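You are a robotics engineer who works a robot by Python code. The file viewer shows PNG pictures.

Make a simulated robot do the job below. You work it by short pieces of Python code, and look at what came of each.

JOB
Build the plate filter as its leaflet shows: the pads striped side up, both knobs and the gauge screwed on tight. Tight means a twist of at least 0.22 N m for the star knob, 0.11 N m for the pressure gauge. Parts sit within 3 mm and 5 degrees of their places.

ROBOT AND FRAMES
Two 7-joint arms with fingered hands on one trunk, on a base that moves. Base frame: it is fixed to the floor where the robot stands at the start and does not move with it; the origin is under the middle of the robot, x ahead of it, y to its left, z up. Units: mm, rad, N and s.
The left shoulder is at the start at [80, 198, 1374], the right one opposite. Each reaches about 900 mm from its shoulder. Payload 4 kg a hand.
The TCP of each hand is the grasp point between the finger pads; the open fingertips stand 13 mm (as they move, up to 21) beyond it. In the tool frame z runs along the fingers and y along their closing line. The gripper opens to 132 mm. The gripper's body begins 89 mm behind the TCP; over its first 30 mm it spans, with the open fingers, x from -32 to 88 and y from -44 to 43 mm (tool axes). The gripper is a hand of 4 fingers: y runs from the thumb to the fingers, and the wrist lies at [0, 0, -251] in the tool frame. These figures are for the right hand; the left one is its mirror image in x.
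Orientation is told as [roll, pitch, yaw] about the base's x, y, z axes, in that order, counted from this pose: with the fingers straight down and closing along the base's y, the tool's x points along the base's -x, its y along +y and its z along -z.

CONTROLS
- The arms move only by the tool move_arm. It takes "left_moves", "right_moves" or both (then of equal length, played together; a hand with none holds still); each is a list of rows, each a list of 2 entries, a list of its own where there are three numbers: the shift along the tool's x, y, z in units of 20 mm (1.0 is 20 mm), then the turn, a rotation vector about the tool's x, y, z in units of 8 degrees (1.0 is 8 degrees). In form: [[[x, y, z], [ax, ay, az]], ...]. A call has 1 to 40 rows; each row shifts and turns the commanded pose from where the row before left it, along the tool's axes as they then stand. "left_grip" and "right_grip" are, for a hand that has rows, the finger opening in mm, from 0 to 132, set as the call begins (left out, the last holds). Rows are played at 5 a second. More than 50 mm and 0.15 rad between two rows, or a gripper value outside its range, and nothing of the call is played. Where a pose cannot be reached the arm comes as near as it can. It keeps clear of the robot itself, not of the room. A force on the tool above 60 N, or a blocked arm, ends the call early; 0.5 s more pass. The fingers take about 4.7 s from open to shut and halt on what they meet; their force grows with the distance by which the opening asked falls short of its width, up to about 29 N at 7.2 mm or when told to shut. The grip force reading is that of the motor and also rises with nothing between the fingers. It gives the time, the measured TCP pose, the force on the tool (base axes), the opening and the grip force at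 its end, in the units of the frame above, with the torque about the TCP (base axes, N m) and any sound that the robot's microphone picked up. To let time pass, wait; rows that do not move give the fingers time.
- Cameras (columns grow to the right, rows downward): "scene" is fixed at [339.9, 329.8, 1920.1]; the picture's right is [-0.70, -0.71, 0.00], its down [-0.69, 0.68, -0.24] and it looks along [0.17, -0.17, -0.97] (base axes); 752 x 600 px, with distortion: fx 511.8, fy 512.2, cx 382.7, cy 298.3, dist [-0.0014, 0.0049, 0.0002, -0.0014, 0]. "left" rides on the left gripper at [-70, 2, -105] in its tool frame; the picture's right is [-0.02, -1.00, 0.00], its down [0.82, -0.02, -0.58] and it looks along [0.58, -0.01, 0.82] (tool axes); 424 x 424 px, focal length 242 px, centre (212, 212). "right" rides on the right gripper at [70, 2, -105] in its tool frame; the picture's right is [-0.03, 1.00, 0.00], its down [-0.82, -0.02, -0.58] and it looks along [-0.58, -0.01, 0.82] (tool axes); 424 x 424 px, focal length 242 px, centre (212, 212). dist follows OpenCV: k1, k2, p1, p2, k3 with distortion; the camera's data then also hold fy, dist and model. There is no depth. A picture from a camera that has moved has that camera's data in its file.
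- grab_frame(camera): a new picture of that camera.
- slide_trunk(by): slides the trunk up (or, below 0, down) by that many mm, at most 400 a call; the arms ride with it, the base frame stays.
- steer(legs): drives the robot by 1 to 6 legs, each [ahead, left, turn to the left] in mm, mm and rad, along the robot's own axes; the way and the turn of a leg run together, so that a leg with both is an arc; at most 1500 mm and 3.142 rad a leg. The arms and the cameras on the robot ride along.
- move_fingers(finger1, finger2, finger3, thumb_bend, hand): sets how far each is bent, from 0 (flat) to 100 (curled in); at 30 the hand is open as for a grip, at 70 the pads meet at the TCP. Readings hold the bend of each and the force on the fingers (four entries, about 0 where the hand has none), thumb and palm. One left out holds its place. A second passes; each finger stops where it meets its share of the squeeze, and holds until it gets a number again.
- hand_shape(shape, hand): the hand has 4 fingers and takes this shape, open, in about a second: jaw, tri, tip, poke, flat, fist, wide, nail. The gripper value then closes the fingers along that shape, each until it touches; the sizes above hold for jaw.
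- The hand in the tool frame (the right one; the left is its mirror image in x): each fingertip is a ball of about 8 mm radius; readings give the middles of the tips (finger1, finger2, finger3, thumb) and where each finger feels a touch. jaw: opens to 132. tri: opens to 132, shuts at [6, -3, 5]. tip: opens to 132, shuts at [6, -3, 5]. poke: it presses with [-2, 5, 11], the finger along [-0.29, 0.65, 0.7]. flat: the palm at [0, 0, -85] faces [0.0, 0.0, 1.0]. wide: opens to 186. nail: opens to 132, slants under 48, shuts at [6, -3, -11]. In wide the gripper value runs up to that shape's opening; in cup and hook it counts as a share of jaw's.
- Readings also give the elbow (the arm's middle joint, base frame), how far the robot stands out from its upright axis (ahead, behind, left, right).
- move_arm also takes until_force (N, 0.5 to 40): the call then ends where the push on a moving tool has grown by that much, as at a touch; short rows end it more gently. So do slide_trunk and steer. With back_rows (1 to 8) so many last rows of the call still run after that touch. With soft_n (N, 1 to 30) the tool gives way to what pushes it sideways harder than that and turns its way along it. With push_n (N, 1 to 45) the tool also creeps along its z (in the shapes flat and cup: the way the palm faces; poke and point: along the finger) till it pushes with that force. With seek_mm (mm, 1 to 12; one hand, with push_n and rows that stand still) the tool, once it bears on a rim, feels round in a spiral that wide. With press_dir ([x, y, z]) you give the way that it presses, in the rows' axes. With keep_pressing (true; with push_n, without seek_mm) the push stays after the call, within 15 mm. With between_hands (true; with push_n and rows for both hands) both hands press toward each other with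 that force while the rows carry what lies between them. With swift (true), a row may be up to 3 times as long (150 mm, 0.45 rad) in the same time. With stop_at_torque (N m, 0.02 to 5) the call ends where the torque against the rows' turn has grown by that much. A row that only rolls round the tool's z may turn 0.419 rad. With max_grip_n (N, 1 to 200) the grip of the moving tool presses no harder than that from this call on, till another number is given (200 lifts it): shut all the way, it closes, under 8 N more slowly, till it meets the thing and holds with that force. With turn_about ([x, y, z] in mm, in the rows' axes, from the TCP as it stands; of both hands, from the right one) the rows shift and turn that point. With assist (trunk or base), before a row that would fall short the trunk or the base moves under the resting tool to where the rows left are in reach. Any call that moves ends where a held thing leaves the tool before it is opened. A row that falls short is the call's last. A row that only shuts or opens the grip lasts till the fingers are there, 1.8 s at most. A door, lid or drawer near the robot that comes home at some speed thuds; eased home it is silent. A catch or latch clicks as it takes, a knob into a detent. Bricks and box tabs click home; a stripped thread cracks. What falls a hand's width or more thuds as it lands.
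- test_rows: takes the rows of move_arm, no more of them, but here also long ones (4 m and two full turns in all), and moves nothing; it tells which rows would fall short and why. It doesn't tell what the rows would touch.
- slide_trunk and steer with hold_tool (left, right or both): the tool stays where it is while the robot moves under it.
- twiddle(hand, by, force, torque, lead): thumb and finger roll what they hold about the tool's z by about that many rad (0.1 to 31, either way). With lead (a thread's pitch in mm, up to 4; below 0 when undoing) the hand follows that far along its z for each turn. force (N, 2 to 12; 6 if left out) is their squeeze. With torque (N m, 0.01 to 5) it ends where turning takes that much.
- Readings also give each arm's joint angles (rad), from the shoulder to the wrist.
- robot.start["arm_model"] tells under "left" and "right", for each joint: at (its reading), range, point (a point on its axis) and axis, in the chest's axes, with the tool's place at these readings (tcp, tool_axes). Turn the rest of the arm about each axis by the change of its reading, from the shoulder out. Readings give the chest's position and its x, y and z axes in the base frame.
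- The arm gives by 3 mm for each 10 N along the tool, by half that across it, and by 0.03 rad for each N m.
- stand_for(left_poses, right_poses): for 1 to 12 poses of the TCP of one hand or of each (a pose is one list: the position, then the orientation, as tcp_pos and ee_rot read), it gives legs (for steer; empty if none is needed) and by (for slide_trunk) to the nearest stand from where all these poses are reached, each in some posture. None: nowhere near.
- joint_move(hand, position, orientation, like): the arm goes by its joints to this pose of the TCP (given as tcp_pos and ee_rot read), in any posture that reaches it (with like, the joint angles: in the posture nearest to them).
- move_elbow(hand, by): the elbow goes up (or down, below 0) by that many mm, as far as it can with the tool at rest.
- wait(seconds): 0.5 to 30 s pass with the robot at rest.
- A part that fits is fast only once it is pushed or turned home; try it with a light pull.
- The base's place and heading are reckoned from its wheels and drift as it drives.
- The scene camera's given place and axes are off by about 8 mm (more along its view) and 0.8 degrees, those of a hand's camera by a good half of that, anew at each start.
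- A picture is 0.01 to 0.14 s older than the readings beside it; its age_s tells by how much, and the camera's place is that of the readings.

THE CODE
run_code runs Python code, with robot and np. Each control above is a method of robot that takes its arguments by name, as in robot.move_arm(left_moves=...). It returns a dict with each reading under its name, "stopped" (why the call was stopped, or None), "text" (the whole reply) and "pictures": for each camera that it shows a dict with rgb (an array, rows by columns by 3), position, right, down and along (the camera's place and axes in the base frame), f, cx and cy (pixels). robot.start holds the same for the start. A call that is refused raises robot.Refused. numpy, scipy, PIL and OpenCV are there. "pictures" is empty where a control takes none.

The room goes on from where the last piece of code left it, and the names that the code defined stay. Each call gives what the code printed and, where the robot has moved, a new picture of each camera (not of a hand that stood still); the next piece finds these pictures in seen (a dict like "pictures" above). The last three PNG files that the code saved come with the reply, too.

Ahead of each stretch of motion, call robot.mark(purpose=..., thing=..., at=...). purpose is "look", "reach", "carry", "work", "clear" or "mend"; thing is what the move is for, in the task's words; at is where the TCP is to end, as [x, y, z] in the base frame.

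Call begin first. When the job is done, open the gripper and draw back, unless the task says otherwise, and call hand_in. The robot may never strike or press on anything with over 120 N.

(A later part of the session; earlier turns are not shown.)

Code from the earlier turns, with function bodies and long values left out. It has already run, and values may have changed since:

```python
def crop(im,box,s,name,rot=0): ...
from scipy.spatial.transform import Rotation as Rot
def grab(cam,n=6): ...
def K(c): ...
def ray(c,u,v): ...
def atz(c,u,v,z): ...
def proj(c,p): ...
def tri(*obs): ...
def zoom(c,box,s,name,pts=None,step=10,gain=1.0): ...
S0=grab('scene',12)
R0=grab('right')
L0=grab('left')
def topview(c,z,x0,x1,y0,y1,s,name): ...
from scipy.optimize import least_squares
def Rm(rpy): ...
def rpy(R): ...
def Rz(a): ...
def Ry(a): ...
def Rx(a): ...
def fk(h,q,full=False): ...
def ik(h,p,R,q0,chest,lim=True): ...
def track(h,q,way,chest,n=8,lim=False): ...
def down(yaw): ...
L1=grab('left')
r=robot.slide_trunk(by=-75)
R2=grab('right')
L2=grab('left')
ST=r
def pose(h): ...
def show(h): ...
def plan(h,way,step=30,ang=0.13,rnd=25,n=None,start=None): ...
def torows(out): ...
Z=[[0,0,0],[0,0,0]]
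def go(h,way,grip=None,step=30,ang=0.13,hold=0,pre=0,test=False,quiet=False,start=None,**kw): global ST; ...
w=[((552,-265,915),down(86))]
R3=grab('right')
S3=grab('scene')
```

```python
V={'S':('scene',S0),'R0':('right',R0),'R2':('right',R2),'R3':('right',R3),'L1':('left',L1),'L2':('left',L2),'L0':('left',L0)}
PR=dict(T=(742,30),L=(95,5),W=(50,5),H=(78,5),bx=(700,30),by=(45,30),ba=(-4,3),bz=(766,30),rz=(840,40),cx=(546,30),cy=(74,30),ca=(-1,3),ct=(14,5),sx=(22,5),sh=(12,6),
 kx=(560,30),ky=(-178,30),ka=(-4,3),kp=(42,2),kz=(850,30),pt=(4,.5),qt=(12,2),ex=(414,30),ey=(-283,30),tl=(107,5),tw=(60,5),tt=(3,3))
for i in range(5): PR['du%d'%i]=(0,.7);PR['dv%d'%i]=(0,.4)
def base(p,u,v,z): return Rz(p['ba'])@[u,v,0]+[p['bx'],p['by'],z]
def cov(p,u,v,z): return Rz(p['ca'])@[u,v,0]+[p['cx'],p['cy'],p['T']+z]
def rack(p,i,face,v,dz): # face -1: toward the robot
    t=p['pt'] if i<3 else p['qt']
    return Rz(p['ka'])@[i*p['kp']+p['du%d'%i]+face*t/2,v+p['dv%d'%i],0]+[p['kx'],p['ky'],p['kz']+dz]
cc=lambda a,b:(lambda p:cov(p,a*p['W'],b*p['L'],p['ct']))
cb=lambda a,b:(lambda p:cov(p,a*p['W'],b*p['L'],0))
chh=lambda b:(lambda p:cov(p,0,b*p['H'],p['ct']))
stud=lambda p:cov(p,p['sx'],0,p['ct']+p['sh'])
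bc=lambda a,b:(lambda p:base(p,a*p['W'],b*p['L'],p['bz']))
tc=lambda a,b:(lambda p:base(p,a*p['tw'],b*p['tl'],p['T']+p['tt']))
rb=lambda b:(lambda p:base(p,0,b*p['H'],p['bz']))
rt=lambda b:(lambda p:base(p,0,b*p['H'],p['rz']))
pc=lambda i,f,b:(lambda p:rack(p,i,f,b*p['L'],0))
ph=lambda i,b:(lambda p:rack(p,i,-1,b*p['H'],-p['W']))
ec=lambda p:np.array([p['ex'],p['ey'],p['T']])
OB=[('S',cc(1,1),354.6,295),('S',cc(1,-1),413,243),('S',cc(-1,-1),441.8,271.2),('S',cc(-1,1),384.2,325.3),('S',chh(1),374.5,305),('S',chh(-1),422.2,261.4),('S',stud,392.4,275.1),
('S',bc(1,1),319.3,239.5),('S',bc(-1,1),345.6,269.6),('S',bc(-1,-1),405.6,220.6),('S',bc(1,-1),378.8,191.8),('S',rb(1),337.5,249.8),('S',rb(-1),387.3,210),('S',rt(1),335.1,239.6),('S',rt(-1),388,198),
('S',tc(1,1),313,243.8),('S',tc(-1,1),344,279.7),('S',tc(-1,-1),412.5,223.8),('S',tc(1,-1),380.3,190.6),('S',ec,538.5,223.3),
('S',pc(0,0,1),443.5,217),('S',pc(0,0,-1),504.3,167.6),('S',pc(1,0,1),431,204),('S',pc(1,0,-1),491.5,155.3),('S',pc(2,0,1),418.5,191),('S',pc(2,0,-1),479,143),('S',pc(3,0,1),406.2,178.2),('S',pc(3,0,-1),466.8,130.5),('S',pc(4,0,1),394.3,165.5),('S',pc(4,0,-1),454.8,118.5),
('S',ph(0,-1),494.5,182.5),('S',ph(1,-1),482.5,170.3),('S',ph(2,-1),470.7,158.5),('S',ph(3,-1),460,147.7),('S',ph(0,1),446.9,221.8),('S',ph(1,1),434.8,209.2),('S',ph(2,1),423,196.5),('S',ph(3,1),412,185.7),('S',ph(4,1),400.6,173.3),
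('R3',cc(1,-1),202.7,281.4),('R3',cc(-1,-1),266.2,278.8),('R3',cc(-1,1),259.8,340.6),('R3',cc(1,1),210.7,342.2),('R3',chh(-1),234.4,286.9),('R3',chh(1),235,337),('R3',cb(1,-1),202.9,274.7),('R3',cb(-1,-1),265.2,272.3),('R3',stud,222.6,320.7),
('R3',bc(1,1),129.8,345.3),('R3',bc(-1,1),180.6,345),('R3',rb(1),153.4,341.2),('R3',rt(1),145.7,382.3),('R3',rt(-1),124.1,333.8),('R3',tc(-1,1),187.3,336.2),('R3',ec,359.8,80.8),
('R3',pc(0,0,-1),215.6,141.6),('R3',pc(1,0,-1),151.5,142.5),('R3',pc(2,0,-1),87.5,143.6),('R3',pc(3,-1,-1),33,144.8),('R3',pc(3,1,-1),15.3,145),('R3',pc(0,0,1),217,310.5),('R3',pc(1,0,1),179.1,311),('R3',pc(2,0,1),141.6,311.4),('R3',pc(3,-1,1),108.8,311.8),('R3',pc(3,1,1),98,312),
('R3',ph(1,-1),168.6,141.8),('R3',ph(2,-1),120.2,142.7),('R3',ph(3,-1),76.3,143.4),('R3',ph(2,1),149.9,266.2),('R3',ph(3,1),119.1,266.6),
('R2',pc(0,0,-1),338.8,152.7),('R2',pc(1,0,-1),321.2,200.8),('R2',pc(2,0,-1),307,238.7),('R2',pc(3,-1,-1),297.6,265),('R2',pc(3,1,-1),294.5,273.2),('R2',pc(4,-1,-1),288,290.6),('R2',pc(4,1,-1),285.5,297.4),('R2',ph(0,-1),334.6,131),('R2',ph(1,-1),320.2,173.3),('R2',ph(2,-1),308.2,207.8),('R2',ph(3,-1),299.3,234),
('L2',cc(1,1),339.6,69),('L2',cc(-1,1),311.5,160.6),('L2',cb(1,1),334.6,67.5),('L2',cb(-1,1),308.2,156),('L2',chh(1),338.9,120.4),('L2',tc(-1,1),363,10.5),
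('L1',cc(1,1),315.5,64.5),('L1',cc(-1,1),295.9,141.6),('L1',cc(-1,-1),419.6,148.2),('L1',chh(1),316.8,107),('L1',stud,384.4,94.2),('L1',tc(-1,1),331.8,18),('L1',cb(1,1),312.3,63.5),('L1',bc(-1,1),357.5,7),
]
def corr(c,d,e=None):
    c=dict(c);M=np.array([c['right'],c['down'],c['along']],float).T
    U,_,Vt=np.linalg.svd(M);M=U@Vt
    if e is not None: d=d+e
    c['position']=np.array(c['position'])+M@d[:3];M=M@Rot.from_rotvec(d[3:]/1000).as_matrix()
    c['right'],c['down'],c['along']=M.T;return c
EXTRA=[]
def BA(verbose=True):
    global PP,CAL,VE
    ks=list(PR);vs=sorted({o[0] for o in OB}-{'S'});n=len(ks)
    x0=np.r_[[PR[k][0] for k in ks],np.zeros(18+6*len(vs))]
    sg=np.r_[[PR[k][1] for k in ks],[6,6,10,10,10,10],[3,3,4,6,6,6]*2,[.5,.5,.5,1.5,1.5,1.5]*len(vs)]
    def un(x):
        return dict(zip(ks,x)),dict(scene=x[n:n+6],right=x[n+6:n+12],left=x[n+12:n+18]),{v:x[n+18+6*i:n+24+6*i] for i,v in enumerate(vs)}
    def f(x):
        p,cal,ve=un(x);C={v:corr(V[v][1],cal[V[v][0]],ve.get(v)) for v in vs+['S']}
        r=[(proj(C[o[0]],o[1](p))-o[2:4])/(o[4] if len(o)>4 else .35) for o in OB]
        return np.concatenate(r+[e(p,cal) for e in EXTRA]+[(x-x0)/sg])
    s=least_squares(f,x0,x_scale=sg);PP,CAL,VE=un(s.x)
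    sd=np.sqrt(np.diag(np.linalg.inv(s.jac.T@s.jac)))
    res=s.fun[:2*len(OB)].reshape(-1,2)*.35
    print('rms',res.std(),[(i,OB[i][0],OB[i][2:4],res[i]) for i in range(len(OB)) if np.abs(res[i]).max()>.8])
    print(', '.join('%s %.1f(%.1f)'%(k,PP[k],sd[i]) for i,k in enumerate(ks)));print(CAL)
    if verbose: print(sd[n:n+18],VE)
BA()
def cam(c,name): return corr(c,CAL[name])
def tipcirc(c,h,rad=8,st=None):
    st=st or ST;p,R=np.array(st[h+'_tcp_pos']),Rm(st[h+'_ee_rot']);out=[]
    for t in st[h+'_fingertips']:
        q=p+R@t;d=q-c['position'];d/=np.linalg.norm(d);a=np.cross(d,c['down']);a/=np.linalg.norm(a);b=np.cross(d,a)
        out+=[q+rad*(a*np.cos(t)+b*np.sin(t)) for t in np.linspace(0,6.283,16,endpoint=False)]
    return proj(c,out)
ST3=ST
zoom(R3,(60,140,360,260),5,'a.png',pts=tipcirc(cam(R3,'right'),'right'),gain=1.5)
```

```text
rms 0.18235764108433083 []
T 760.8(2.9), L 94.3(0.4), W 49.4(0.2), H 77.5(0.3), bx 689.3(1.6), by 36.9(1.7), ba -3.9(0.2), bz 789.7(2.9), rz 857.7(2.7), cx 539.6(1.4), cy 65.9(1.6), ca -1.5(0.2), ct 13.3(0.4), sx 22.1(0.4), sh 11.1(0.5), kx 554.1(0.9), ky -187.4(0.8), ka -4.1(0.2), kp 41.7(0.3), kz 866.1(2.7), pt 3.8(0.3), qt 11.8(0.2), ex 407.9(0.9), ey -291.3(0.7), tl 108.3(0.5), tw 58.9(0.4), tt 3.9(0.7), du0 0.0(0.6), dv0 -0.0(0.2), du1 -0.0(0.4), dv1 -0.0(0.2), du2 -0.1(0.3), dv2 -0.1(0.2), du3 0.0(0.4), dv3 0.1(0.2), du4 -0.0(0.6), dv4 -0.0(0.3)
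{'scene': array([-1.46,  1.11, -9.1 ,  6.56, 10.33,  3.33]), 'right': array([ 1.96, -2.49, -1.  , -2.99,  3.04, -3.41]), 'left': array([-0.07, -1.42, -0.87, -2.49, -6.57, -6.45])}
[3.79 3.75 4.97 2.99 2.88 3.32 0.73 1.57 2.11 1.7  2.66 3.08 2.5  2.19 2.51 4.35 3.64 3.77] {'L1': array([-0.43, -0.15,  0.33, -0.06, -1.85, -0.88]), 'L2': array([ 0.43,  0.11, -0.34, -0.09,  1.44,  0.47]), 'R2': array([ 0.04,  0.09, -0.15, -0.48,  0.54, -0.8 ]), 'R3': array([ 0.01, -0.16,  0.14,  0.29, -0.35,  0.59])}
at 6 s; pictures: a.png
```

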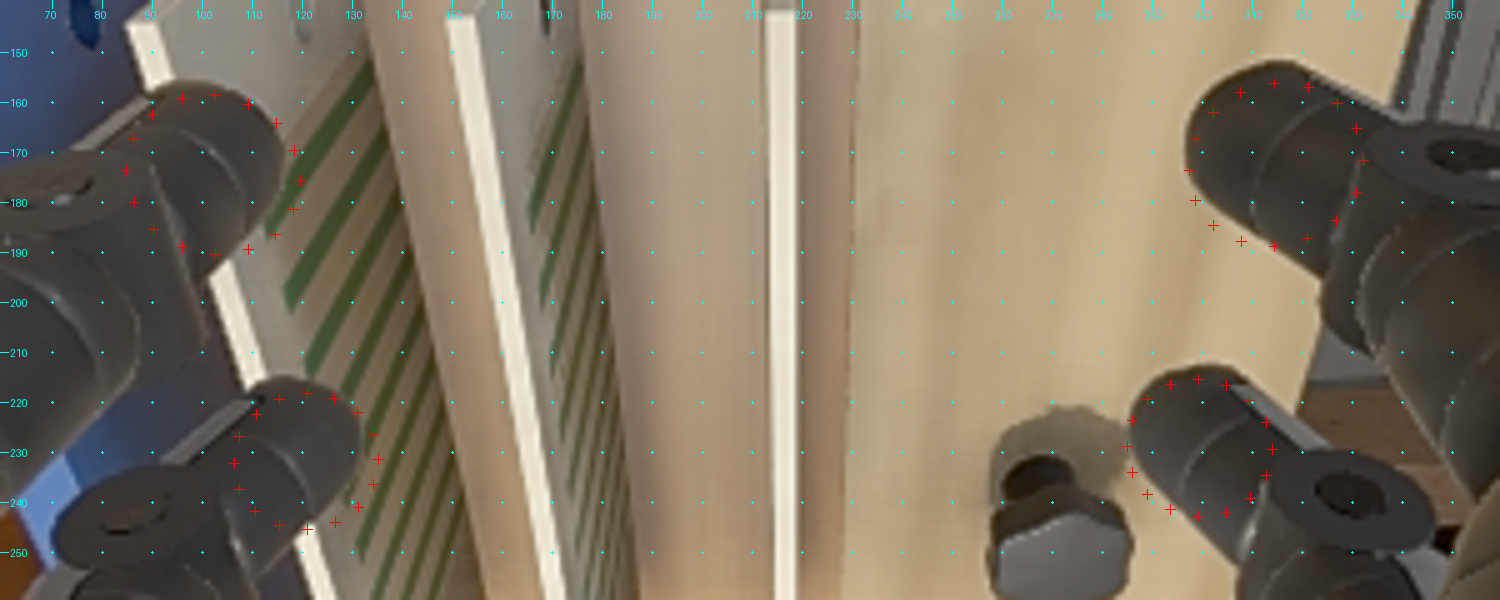

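```python
def tippt(st,h,i):
    q=np.array(st[h+'_tcp_pos'])+Rm(st[h+'_ee_rot'])@np.array(st[h+'_fingertips'][i]);return lambda p:q
OB+=[('R3',tippt(ST3,'right',0),314.3,169,1.2),('R3',tippt(ST3,'right',1),300,226.7,1.2),('R3',tippt(ST3,'right',2),117.6,229,1.2),('R3',tippt(ST3,'right',3),98.5,172.5,1.2)]
BA()
PR.update(L=(95,.3),W=(50,.2),H=(78,.3),kp=(42,.2))
BA()
print([rack(PP,i,0,0,0) for i in range(5)])
c=cam(R3,'right')
# finger joint discs (on the outer x face of the near fingers)
p,R=pose('right')
def intool(c,u,v,ax,val,h='right'):
    p,R=pose(h);o,d=ray(c,u,v);o=R.T@(o-p);d=R.T@d;return o+d*(val-o[ax])/d[ax]
for uv in [(353,171),(404,220),(70,177)]: print(intool(c,*uv,0,27))
c=cam(L2,'left');print('cover hole dia',np.linalg.norm(atz(c,334.6,120.4,PP['T']+14)-atz(c,343.3,120.4,PP['T']+14)))
```

```text
rms 0.19019131438069276 []
T 761.5(1.3), L 93.9(0.4), W 49.2(0.2), H 77.2(0.3), bx 687.6(1.1), by 37.5(1.6), ba -3.8(0.2), bz 790.3(1.3), rz 858.0(1.0), cx 538.4(1.0), cy 66.1(1.6), ca -1.4(0.2), ct 13.3(0.4), sx 22.1(0.3), sh 11.0(0.5), kx 553.4(0.7), ky -186.2(0.7), ka -4.0(0.2), kp 41.5(0.3), kz 866.5(0.9), pt 3.8(0.3), qt 11.8(0.2), ex 407.8(0.8), ey -290.0(0.6), tl 107.8(0.5), tw 58.7(0.4), tt 3.9(0.7), du0 0.0(0.6), dv0 -0.0(0.2), du1 -0.0(0.4), dv1 -0.0(0.2), du2 -0.0(0.3), dv2 -0.1(0.2), du3 0.1(0.4), dv3 0.1(0.2), du4 -0.0(0.6), dv4 0.0(0.3)
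{'scene': array([-0.54,  1.28, -5.51,  6.1 , 10.36,  1.55]), 'right': array([ 2.97, -1.79, -0.22, -2.12,  4.86, -5.16]), 'left': array([ 0.46, -0.6 ,  0.51, -3.5 , -5.89, -7.51])}
[3.69 3.7  4.5  2.98 2.87 2.9  0.58 0.54 0.72 1.68 2.49 2.67 2.44 1.76 1.54 4.25 3.56 3.59] {'L1': array([-0.43, -0.18,  0.37, -0.03, -1.86, -1.02]), 'L2': array([ 0.45,  0.16, -0.36, -0.19,  1.49,  0.55]), 'R2': array([ 0.42, -0.45, -0.54,  0.33,  1.41, -1.14]), 'R3': array([-0.34,  0.4 ,  0.53, -0.46, -1.11,  0.82])}
rms 0.19312306139557264 []
T 759.0(1.0), L 94.8(0.2), W 49.8(0.1), H 77.9(0.2), bx 688.9(1.0), by 41.0(0.9), ba -3.7(0.2), bz 788.0(1.0), rz 856.5(0.9), cx 538.1(1.0), cy 69.7(0.9), ca -1.3(0.2), ct 13.4(0.4), sx 22.3(0.3), sh 11.1(0.5), kx 553.4(0.6), ky -184.9(0.5), ka -4.0(0.2), kp 42.0(0.2), kz 865.0(0.7), pt 3.8(0.3), qt 11.9(0.2), ex 406.6(0.7), ey -289.8(0.6), tl 108.9(0.4), tw 59.3(0.3), tt 3.9(0.7), du0 0.1(0.5), dv0 -0.0(0.2), du1 0.0(0.4), dv1 -0.0(0.2), du2 -0.0(0.3), dv2 -0.1(0.2), du3 0.0(0.4), dv3 0.1(0.2), du4 -0.1(0.5), dv4 0.0(0.3)
{'scene': array([ -2.45,   3.94, -15.63,   5.28,   9.53,   0.75]), 'right': array([ 2.71, -1.89, -0.42, -1.91,  4.98, -5.92]), 'left': array([-4.64, -0.73, -0.84, -4.5 , -7.36, -8.93])}
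[3.6  3.57 2.72 2.95 2.84 2.88 0.57 0.54 0.72 1.67 2.48 2.65 1.59 1.77 1.48 4.23 3.51 3.55] {'L1': array([-0.45, -0.13,  0.26, -0.1 , -1.58, -0.91]), 'L2': array([ 0.32,  0.11, -0.28, -0.18,  1.12,  0.36]), 'R2': array([ 0.3 , -0.52, -0.63,  0.32,  1.23, -1.29]), 'R3': array([-0.22,  0.47,  0.63, -0.44, -0.92,  0.92])}
[array([ 553.53, -184.94,  865.05]), array([ 595.34, -187.84,  865.05]), array([ 637.15, -190.79,  865.05]), array([ 679.11, -193.51,  865.05]), array([ 720.82, -196.51,  865.05])]
[ 27.    61.11 -13.39]
[ 27.    60.56 -46.81]
[ 27.   -56.02 -14.57]
cover hole dia 9.78228442482438
at 6 s; pictures: none, as the robot has not moved
```

```python
robot.mark(purpose='reach',thing='first pad',at=[553.5,-185.5,843])
go('right',[((553.5,-190,899),down(86),7.5),((553.5,-185.5,885),down(86),8),((553.5,-185.5,843),down(86),12)],grip=20)
R4=grab('right');ST4=ST
zoom(R4,(0,0,424,424),3,'a.png',step=20,gain=1.4)
```

```text
t 10.1 stopped: None
right pos [552.3, -185.6, 842.9] rot [-0.004, 0.001, 1.503] F [-4.5, -0.9, 3.4] T [0.07, -0.29, 0.03] gap 18.8 gf 0.0 [0.0, 0.0, 5.0, 0.0, 0.1, 0.1]
 q [0.119, -0.609, 1.187, 1.288, 2.258, 2.363, -0.934] elbow [250.6, -152.5, 1041.0] chest [144.3, 51.3, 1299.4] tips [[17.2, 18.0, 4.9], [-18.2, 17.7, 5.2], [-18.4, -15.3, 4.1], [18.2, -18.5, 5.9]]
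  > right_touch: [-, -, [-18.0, -46.3, -23.7], -]
  > right joints allow a turn about the tool's z of: [4.363, -2.094]
at 10 s; pictures: scene, right, a.png
```

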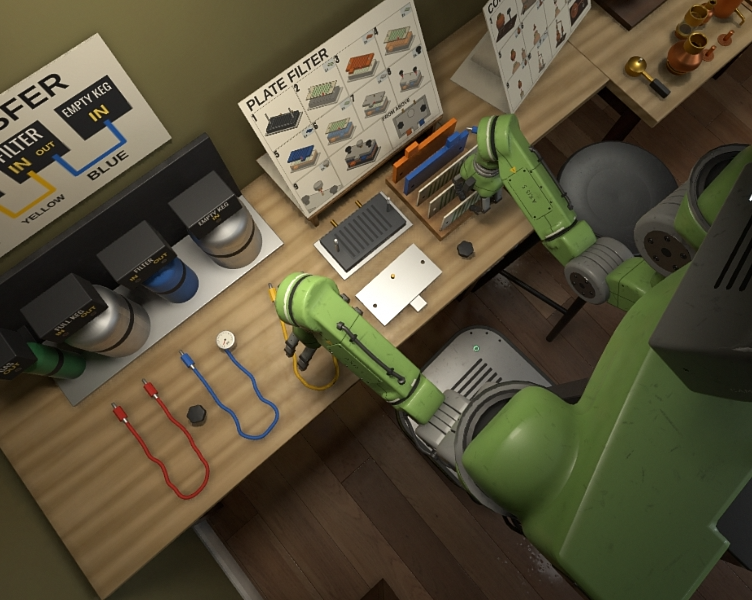

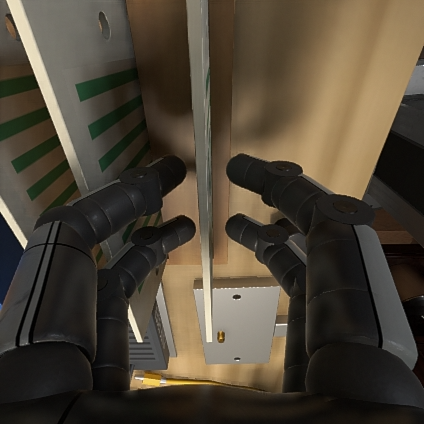

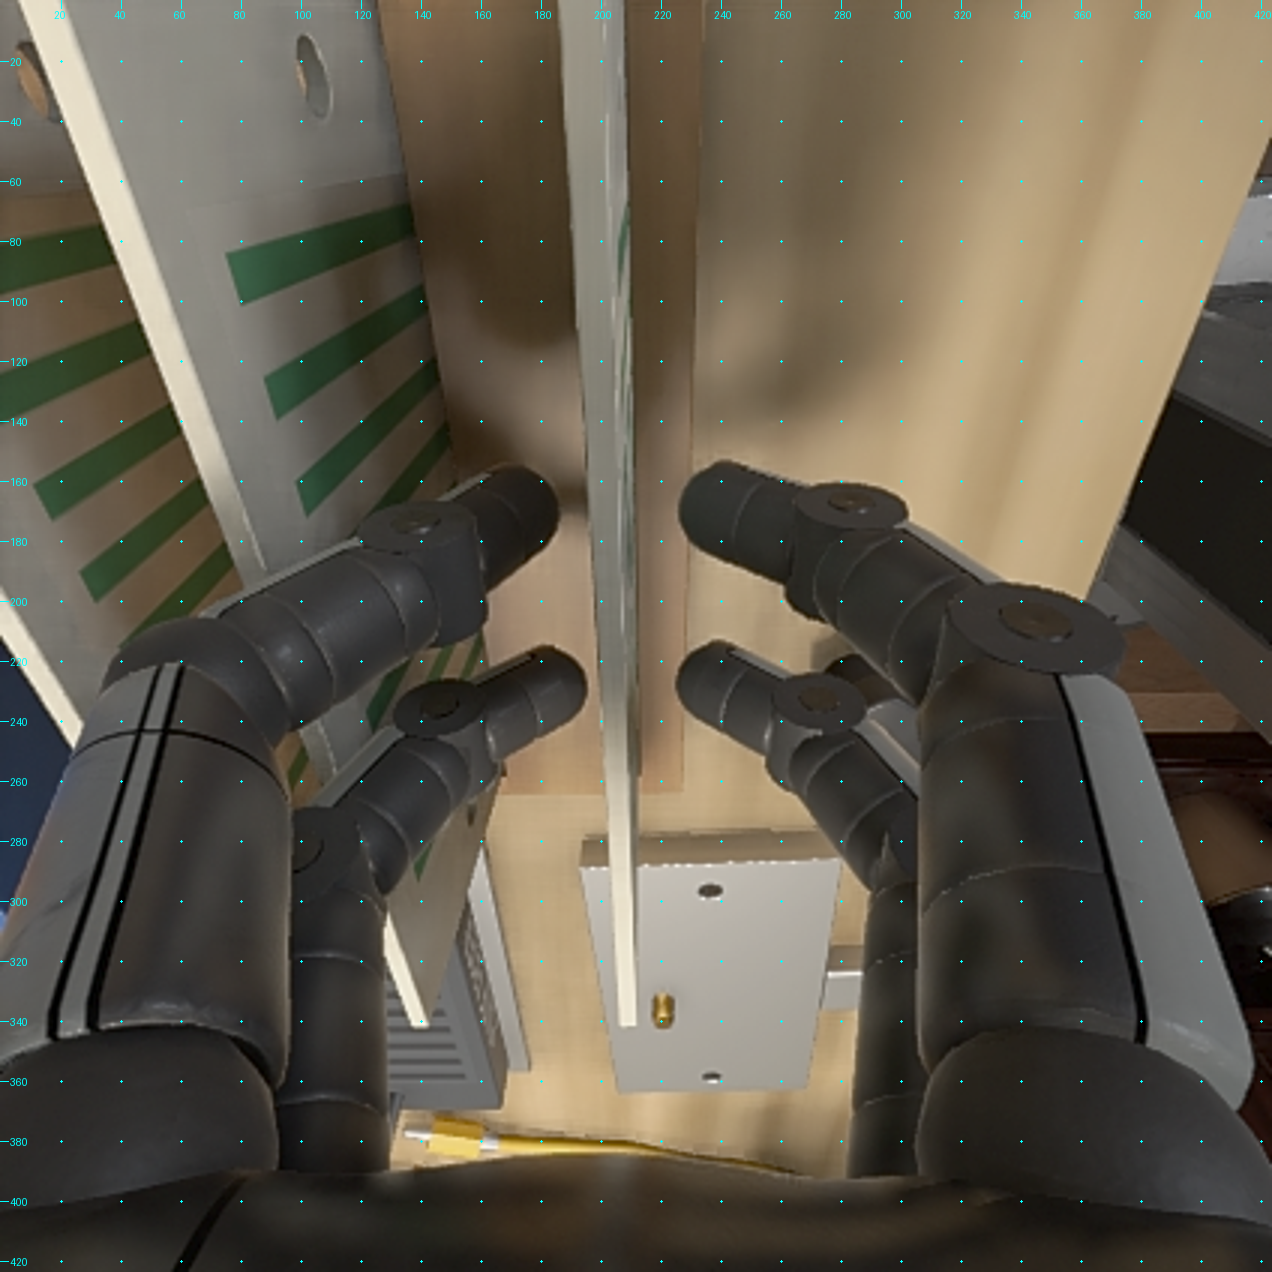

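```python
c=cam(R4,'right')
for hw in (7,9,11,13): print(hw,intool(c,283,168,0,18+hw),intool(c,272,233,0,-18+hw),intool(c,345,208,0,18+hw),'thumb',intool(c,138.5,174.5,0,18+hw),intool(c,146.5,234.5,0,-18+hw),intool(c,97,284,0,-18+hw))
SC=cam(S0,'scene')
# leaflet: bottom corners and top left corner
for z in (780,790,800): print(z,atz(SC,307.5,218,z),atz(SC,443,113,z))
for z in (1000,1030,1060,1090): print(z,atz(SC,238.5,104,z))
print(tri((SC,443,113),(cam(R2,'right'),275.5,299)))
```

```text
7 [25.   33.82 -5.98] [-11.    33.12  -7.78] [ 25.    47.06 -37.53] thumb [ 25.   -29.21 -10.17] [-11.   -32.61  -7.73] [-11.   -46.44 -39.21]
9 [ 27.    32.52 -10.2 ] [ -9.    32.4  -10.12] [ 27.    45.19 -40.4 ] thumb [ 27.   -27.81 -14.21] [ -9.   -31.74 -10.07] [ -9.   -45.23 -40.79]
11 [ 29.    31.22 -14.42] [ -7.    31.68 -12.46] [ 29.    43.32 -43.27] thumb [ 29.   -26.41 -18.25] [ -7.   -30.86 -12.41] [ -7.   -44.02 -42.37]
13 [ 31.    29.92 -18.64] [ -5.    30.97 -14.8 ] [ 31.    41.46 -46.14] thumb [ 31.   -25.   -22.29] [ -5.   -29.99 -14.75] [ -5.   -42.82 -43.95]
780 [806.77 112.66 780.  ] [ 776.76 -331.31  780.  ]
790 [802.69 114.6  790.  ] [ 772.94 -325.52  790.  ]
800 [798.62 116.55 800.  ] [ 769.12 -319.73  800.  ]
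1000 [1004.14   85.23 1000.  ]
1030 [ 982.69   93.31 1030.  ]
1060 [ 961.25  101.39 1060.  ]
1090 [ 939.8   109.47 1090.  ]
(array([ 752.81, -294.83,  844.07]), [0.6, 0.6])
at 10 s; pictures: none, as the robot has not moved
```

```python
def tcp_for(P,R): return np.array(P,float)-5*R[:,2]
Rg=Rz(-4)@Ry(-25)@down(90)
Pg=np.array([553.7,-185.5,846])
robot.mark(purpose='reach',thing='first pad',at=tcp_for(Pg,Rg).tolist())
go('right',[(tcp_for(Pg,Rg),Rg)],grip=16,ang=0.1)
R5=grab('right');ST5=ST
zoom(R5,(0,0,424,424),3,'a.png',step=20,gain=1.4,pts=proj(cam(R5,'right'),[ph(0,1)(PP),ph(0,-1)(PP),pc(0,0,1)(PP),chh(1)(PP),chh(-1)(PP)]))
```

```text
t 11.8 stopped: None
right pos [553.1, -186.2, 849.0] rot [-0.432, -0.007, 1.498] F [0.3, -0.7, -0.2] T [-0.02, -0.01, 0.03] gap 15.7 gf 0.0 [0.0, 0.1, 0.0, 0.0, 0.1, 0.0]
 q [0.148, -0.675, 0.663, 1.967, 2.597, 1.845, -0.653] elbow [153.9, -137.0, 996.4] chest [146.0, 50.3, 1297.0] tips [[17.5, 16.4, 4.7], [-17.7, 15.9, 5.4], [-17.8, -16.5, 5.1], [17.8, -16.2, 3.8]]
  > right joints allow a turn about the tool's z of: [3.665, -0.349]
at 12 s; pictures: scene, right, a.png
```

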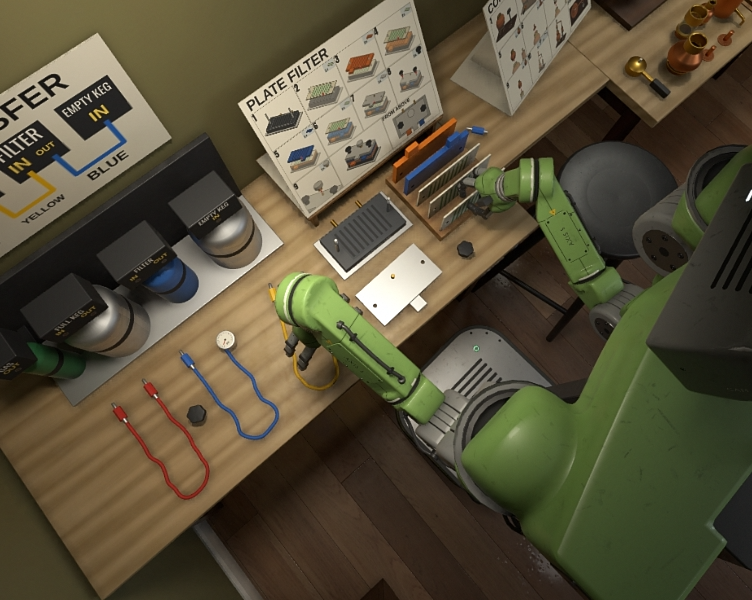

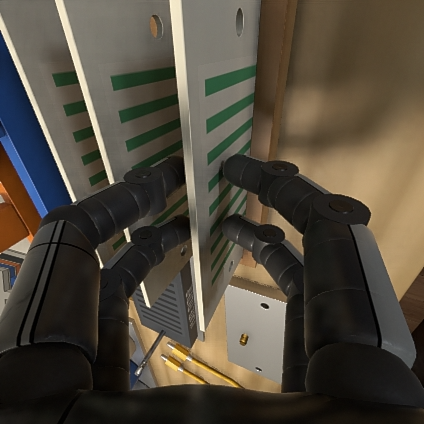

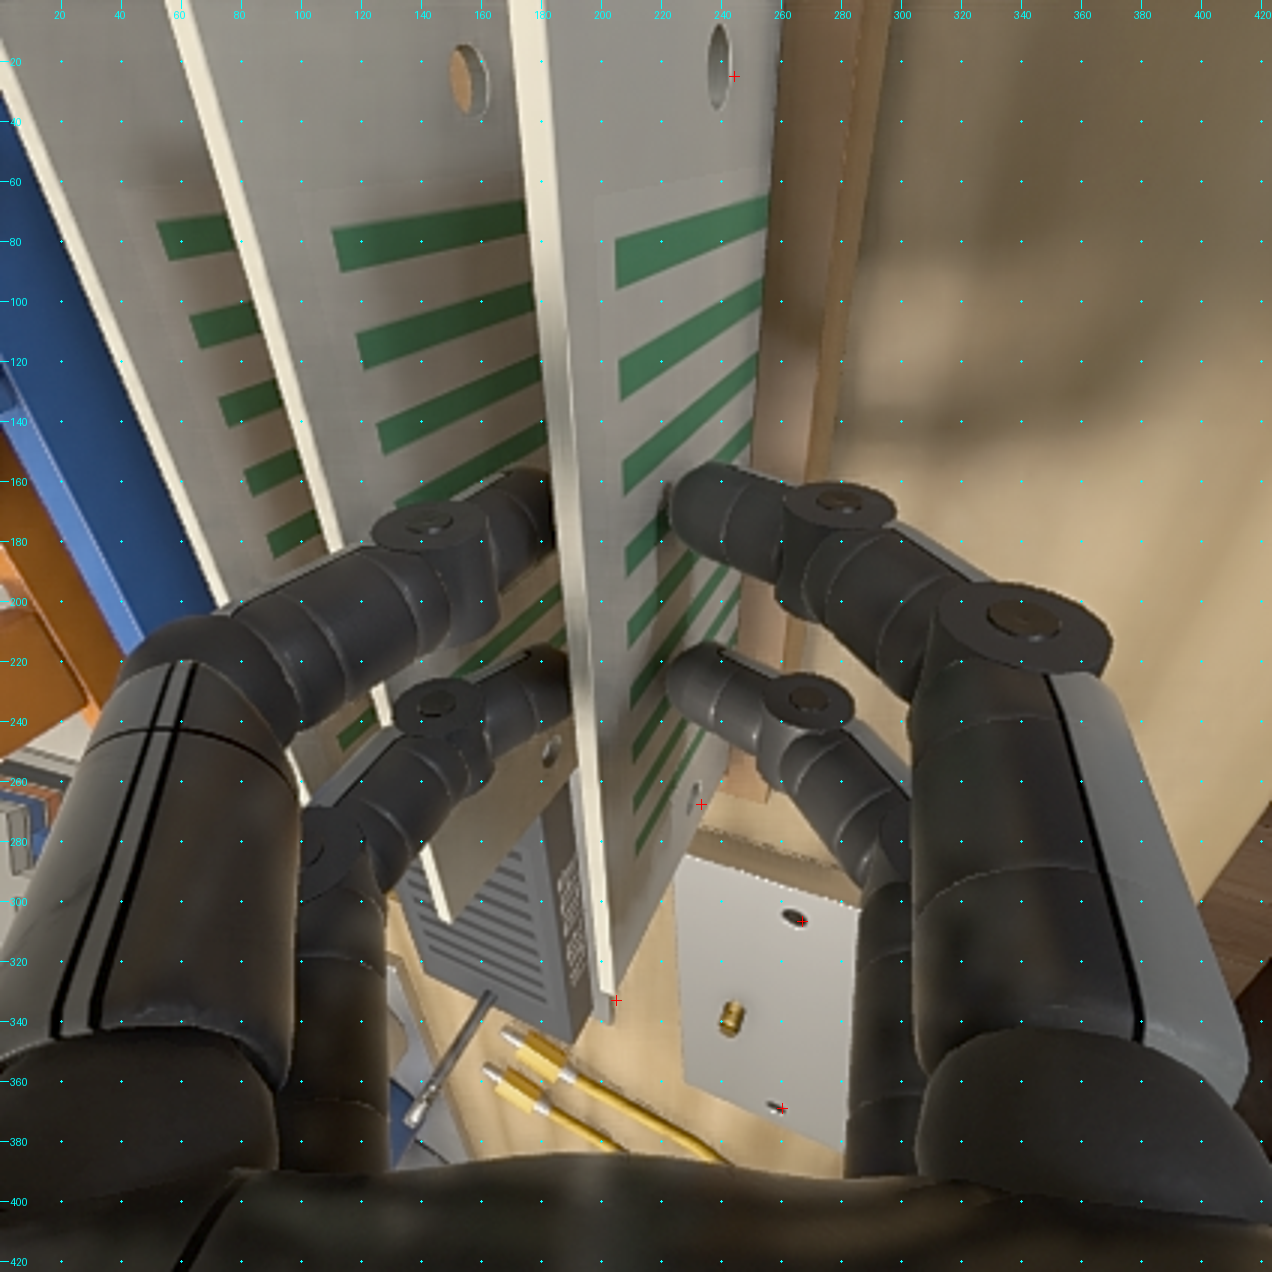

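```python
Rg=Rz(-4)@Ry(-10)@down(90)
Pg=np.array([554.5,-185.8,847])
robot.mark(purpose='reach',thing='first pad',at=tcp_for(Pg,Rg).tolist())
go('right',[(tcp_for(Pg,Rg),Rg)],grip=0,ang=0.135,hold=5)
R6=grab('right');ST6=ST
zoom(R6,(0,0,424,424),3,'a.png',step=20,gain=1.4)
zoom(R5,(120,235,300,395),7,'b.png',gain=1.4)
zoom(R4,(120,255,300,395),7,'c.png',gain=1.4)
```

```text
t 13.4 stopped: None
right pos [552.8, -185.8, 851.2] rot [-0.169, 0.007, 1.502] F [-1.0, 0.1, 0.0] T [-0.02, 0.14, 0.04] gap 0.0 gf 29.2 [26.6, 25.9, 24.6, 0.0, 26.2, 0.0]
 q [0.12, -0.565, 0.876, 1.689, 2.295, 2.311, -0.899] elbow [220.4, -147.0, 1004.8] chest [146.5, 50.2, 1297.0] tips [[17.7, 7.3, 4.8], [-18.1, 6.2, 3.9], [-18.2, -6.0, 3.8], [17.4, -5.5, 4.3]]
  > right_mean force: [-1.09, 0.03, -0.18]
  > right_touch: [[18.3, 2.3, 5.1], [-18.4, 3.5, 4.6], [-19.0, -0.4, 3.3], [18.5, -1.1, 4.7]]
  > right joints allow a turn about the tool's z of: [4.014, -2.094]
at 13 s; pictures: scene, right, a.png, b.png, c.png
```

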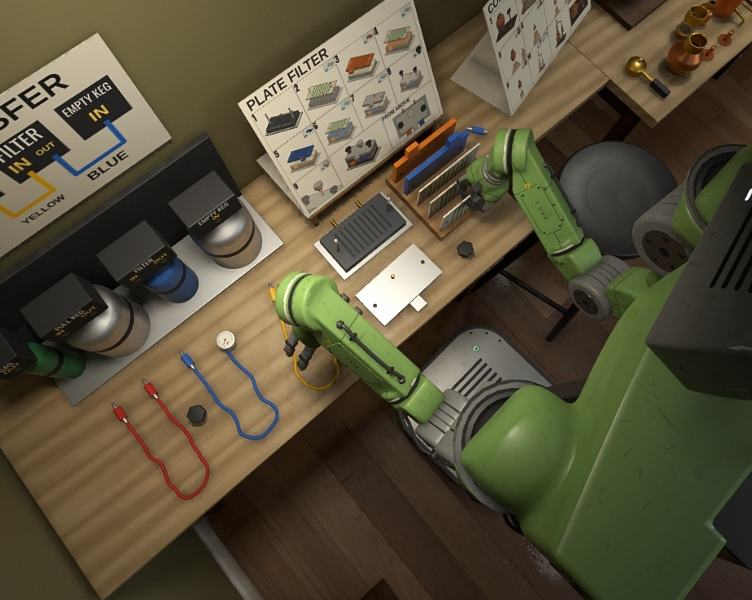

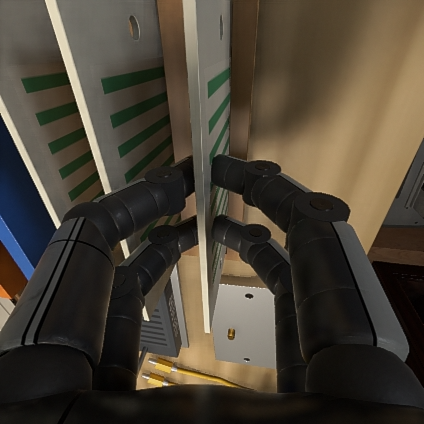

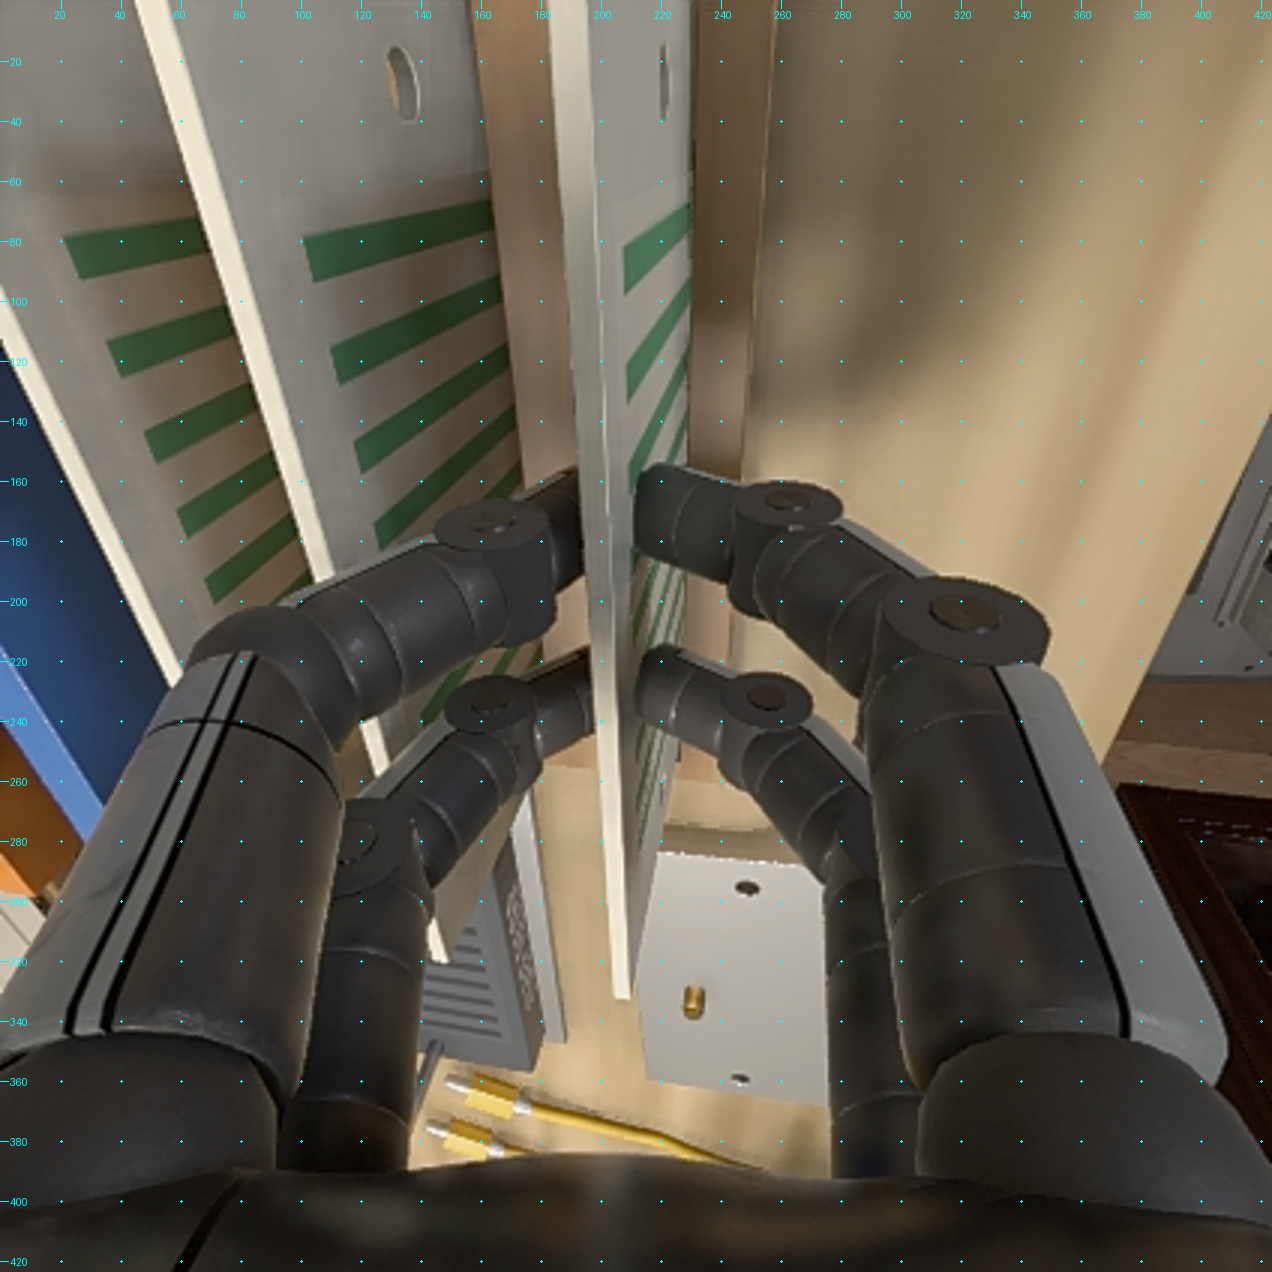

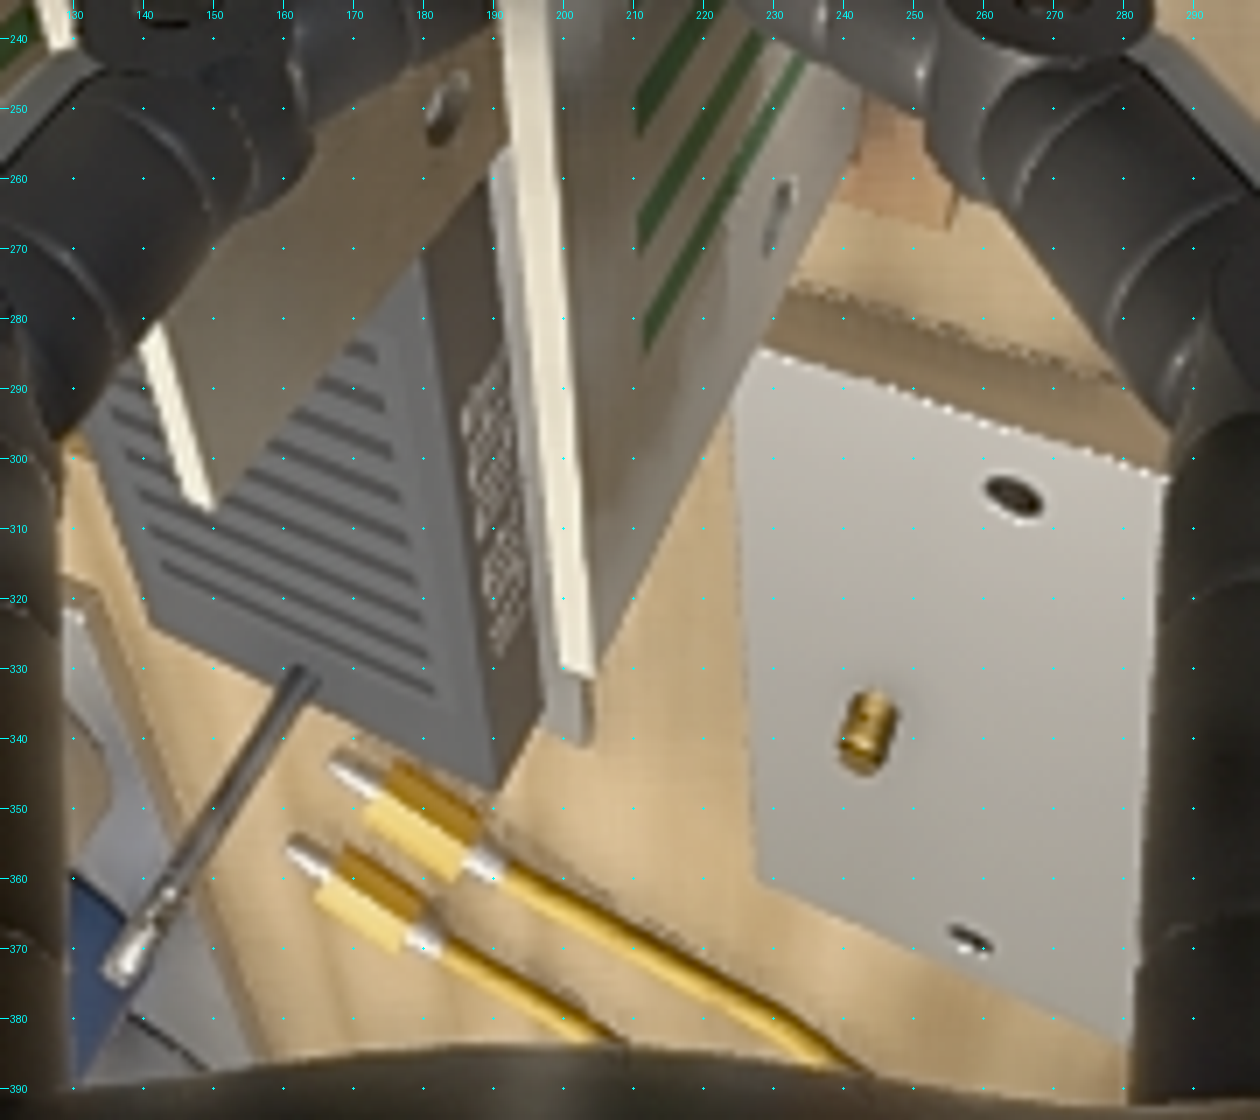

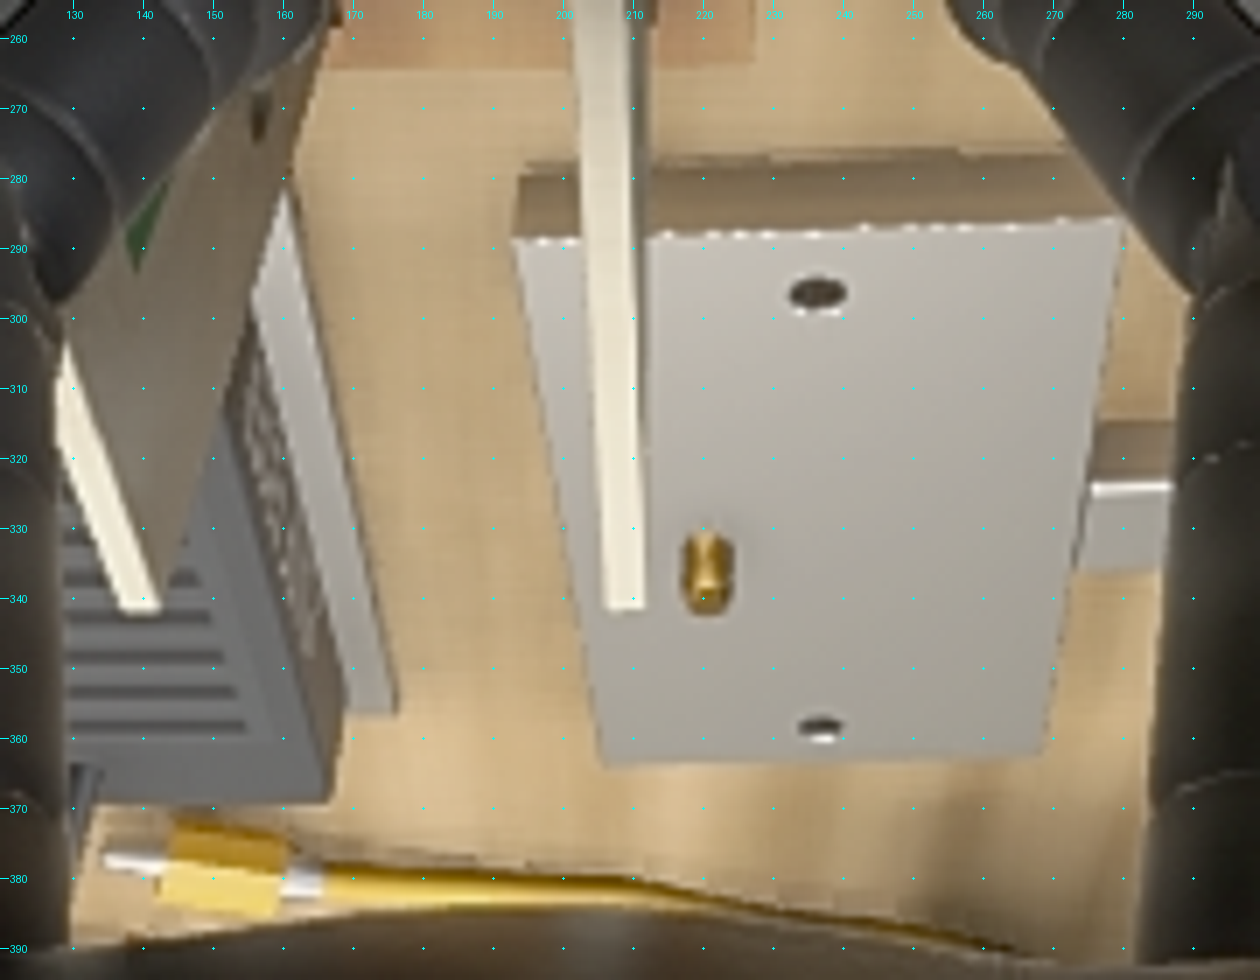

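```python
V.update(R4=('right',R4),R5=('right',R5),R6=('right',R6))
OB+=[('R5',chh(-1),264.4,305.4),('R5',chh(1),258,368.7),('R5',cc(1,1),227.7,360.3),('R5',bc(1,1),141.4,324),('R5',bc(-1,1),190.2,347.7),('R5',rb(1),163.2,331),('R5',rt(1),136.3,373.8),('R5',tc(-1,1),203.3,341.2),('R5',stud,242.3,342.8),('R5',pc(0,0,1),201.8,330.7),('R5',ph(0,1),230.6,265.8),('R5',ph(0,-1),239.2,21.5),
('R4',chh(-1),236.3,296.4),('R4',chh(1),236.7,358.5),('R4',cc(1,1),205.6,363.9),('R4',cc(-1,1),268.2,362.3),('R4',cc(1,-1),192.6,288.8),('R4',stud,220.7,340.5),('R4',bc(-1,1),166.3,369.2),('R4',tc(-1,1),175.8,356.7),('R4',pc(0,0,1),208.9,341.5),
('R6',chh(-1),248.6,295.5,.5),('R6',chh(1),246.4,359,.5),('R6',bc(-1,1),176.7,356.5,.5),('R6',rb(1),145.7,347.7,.6)]
import inspect
def BA(verbose=True,sp=.8,sr=3):
    global PP,CAL,VE
    ks=list(PR);vs=sorted({o[0] for o in OB}-{'S'});n=len(ks)
    x0=np.r_[[PR[k][0] for k in ks],np.zeros(18+6*len(vs))]
    sg=np.r_[[PR[k][1] for k in ks],[6,6,10,10,10,10],[3,3,4,6,6,6]*2,np.concatenate([[sp]*3+[sr]*3 if v[-1]!='t' else [1e-2]*6 for v in vs])]
    xi=np.r_[[PP.get(k,PR[k][0]) for k in ks],CAL['scene'],CAL['right'],CAL['left'],np.concatenate([VE.get(v,np.zeros(6)) for v in vs])]
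    grp={v:[i for i,o in enumerate(OB) if o[0]==v] for v in vs+['S']}
    uv=np.array([o[2:4] for o in OB],float);sig=np.array([o[4] if len(o)>4 else .3 for o in OB])[:,None]
    def un(x):
        return dict(zip(ks,x)),dict(scene=x[n:n+6],right=x[n+6:n+12],left=x[n+12:n+18]),{v:x[n+18+6*i:n+24+6*i] for i,v in enumerate(vs)}
    def f(x):
        p,cal,ve=un(x);r=np.zeros_like(uv)
        for v,ii in grp.items(): r[ii]=proj(corr(V[v][1],cal[V[v][0]],ve.get(v)),[OB[i][1](p) for i in ii])
        return np.r_[((r-uv)/sig).ravel(),(x-x0)/sg]
    s=least_squares(f,xi,x_scale=sg,max_nfev=8);PP,CAL,VE=un(s.x)
    sd=np.sqrt(np.diag(np.linalg.inv(s.jac.T@s.jac)))
    res=s.fun[:2*len(OB)].reshape(-1,2)*sig
    print('rms',res.std(),[(i,OB[i][0],OB[i][2:4],res[i]) for i in range(len(OB)) if np.abs(res[i]).max()>.8])
    print(', '.join('%s %.2f(%.1f)'%(k,PP[k],sd[i]) for i,k in enumerate(ks) if k[:2] not in('du','dv')));print(CAL)
    if verbose: print(VE)
def Rz(a): a=np.radians(a);c,s=np.cos(a),np.sin(a);return np.array([[c,-s,0],[s,c,0],[0,0,1]])
V['R3t']=V['R3']
OB=[(('R3t',)+o[1:]) if (len(o)>4 and o[4]==1.2) else o for o in OB]
PR.update(L=(95,2),W=(50,1),H=(78,2),kp=(42,1))
BA()
```

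```text
rms 0.2657884779472037 [(96, 'R3t', (300, 226.7), array([-1.25,  0.47])), (97, 'R3t', (117.6, 229), array([0.9 , 0.81])), (98, 'R3t', (98.5, 172.5), array([ 1.18, -1.11])), (122, 'R6', (176.7, 356.5), array([0.48, 0.85])), (123, 'R6', (145.7, 347.7), array([-0.68, -0.91]))]
T 760.25(1.2), L 94.02(0.3), W 49.21(0.2), H 77.28(0.3), bx 689.16(1.1), by 37.90(1.4), ba -3.77(0.2), bz 788.83(1.1), rz 856.93(0.9), cx 539.70(0.9), cy 66.41(1.4), ca -1.37(0.2), ct 13.24(0.4), sx 21.86(0.2), sh 11.12(0.3), kx 554.65(0.8), ky -186.20(0.7), ka -4.00(0.2), kp 41.67(0.3), kz 865.27(0.8), pt 3.96(0.3), qt 11.83(0.2), ex 408.96(0.8), ey -290.14(0.7), tl 108.09(0.5), tw 58.80(0.3), tt 4.49(0.5)
{'scene': array([-1.28,  1.44, -5.97,  6.46,  9.9 ,  1.46]), 'right': array([ 2.14, -0.92,  0.66, -0.66,  7.15, -4.24]), 'left': array([-0.67, -1.73,  0.72, -1.75, -4.01, -6.55])}
{'L1': array([-0.29, -0.26,  0.5 , -0.08, -2.83, -1.63]), 'L2': array([ 0.24,  0.14, -0.48, -0.36,  1.82, -0.01]), 'R2': array([ 0.42, -0.52, -0.38, -0.28,  0.72, -3.22]), 'R3': array([-0.9 , -1.03,  0.33, -1.75, -3.34, -0.06]), 'R3t': array([ 0.,  0.,  0., -0.,  0.,  0.]), 'R4': array([-0.73,  0.22,  0.11,  0.55,  1.44, -0.  ]), 'R5': array([ 0.8 ,  0.5 , -0.82,  4.03,  2.7 ,  0.29]), 'R6': array([-0.18,  0.18, -0.19, -1.41, -1.02,  0.64])}
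at 13 s; pictures: none, as the robot has not moved
```

```python
def stpose(st,h): return np.array(st[h+'_tcp_pos'],float),Rm(st[h+'_ee_rot'])
for c,st in((R3,ST3),(R4,ST4),(R5,ST5),(R6,ST6)):
    p,R=stpose(st,'right');print(R.T@(c['position']-p),1000*R.T@c['along'])
def padR(phi): return Rz(-4)@Ry(-phi)@down(90)
def W_(P,R,*a): return (tcp_for(P,R),R)+a
w=[W_((554,-185.8,876),padR(10),12),W_((555,-170,925),padR(18)),W_((567,-110,955),padR(42)),W_((618,-20,935),padR(74)),W_((655,35,900),padR(96)),W_((658,40,885),padR(97),12)]
go('right',w,test=True)
```

```text
[  70.42    0.88 -105.53] [-576.77  -15.36  816.72]
[  69.95    0.75 -105.23] [-577.42  -17.12  816.3 ]
[  70.17   -1.75 -104.02] [-578.39  -14.2   815.65]
[  70.12   -0.96 -104.13] [-577.08  -15.56  816.53]
17 every row is in reach
right fingertips at the last pose, as now bent (base frame): [[658.0, 20.0, 882.0], [660.0, 56.0, 882.0], [658.0, 56.0, 894.0], [656.0, 20.0, 894.0]]
at 13 s; pictures: scene
```

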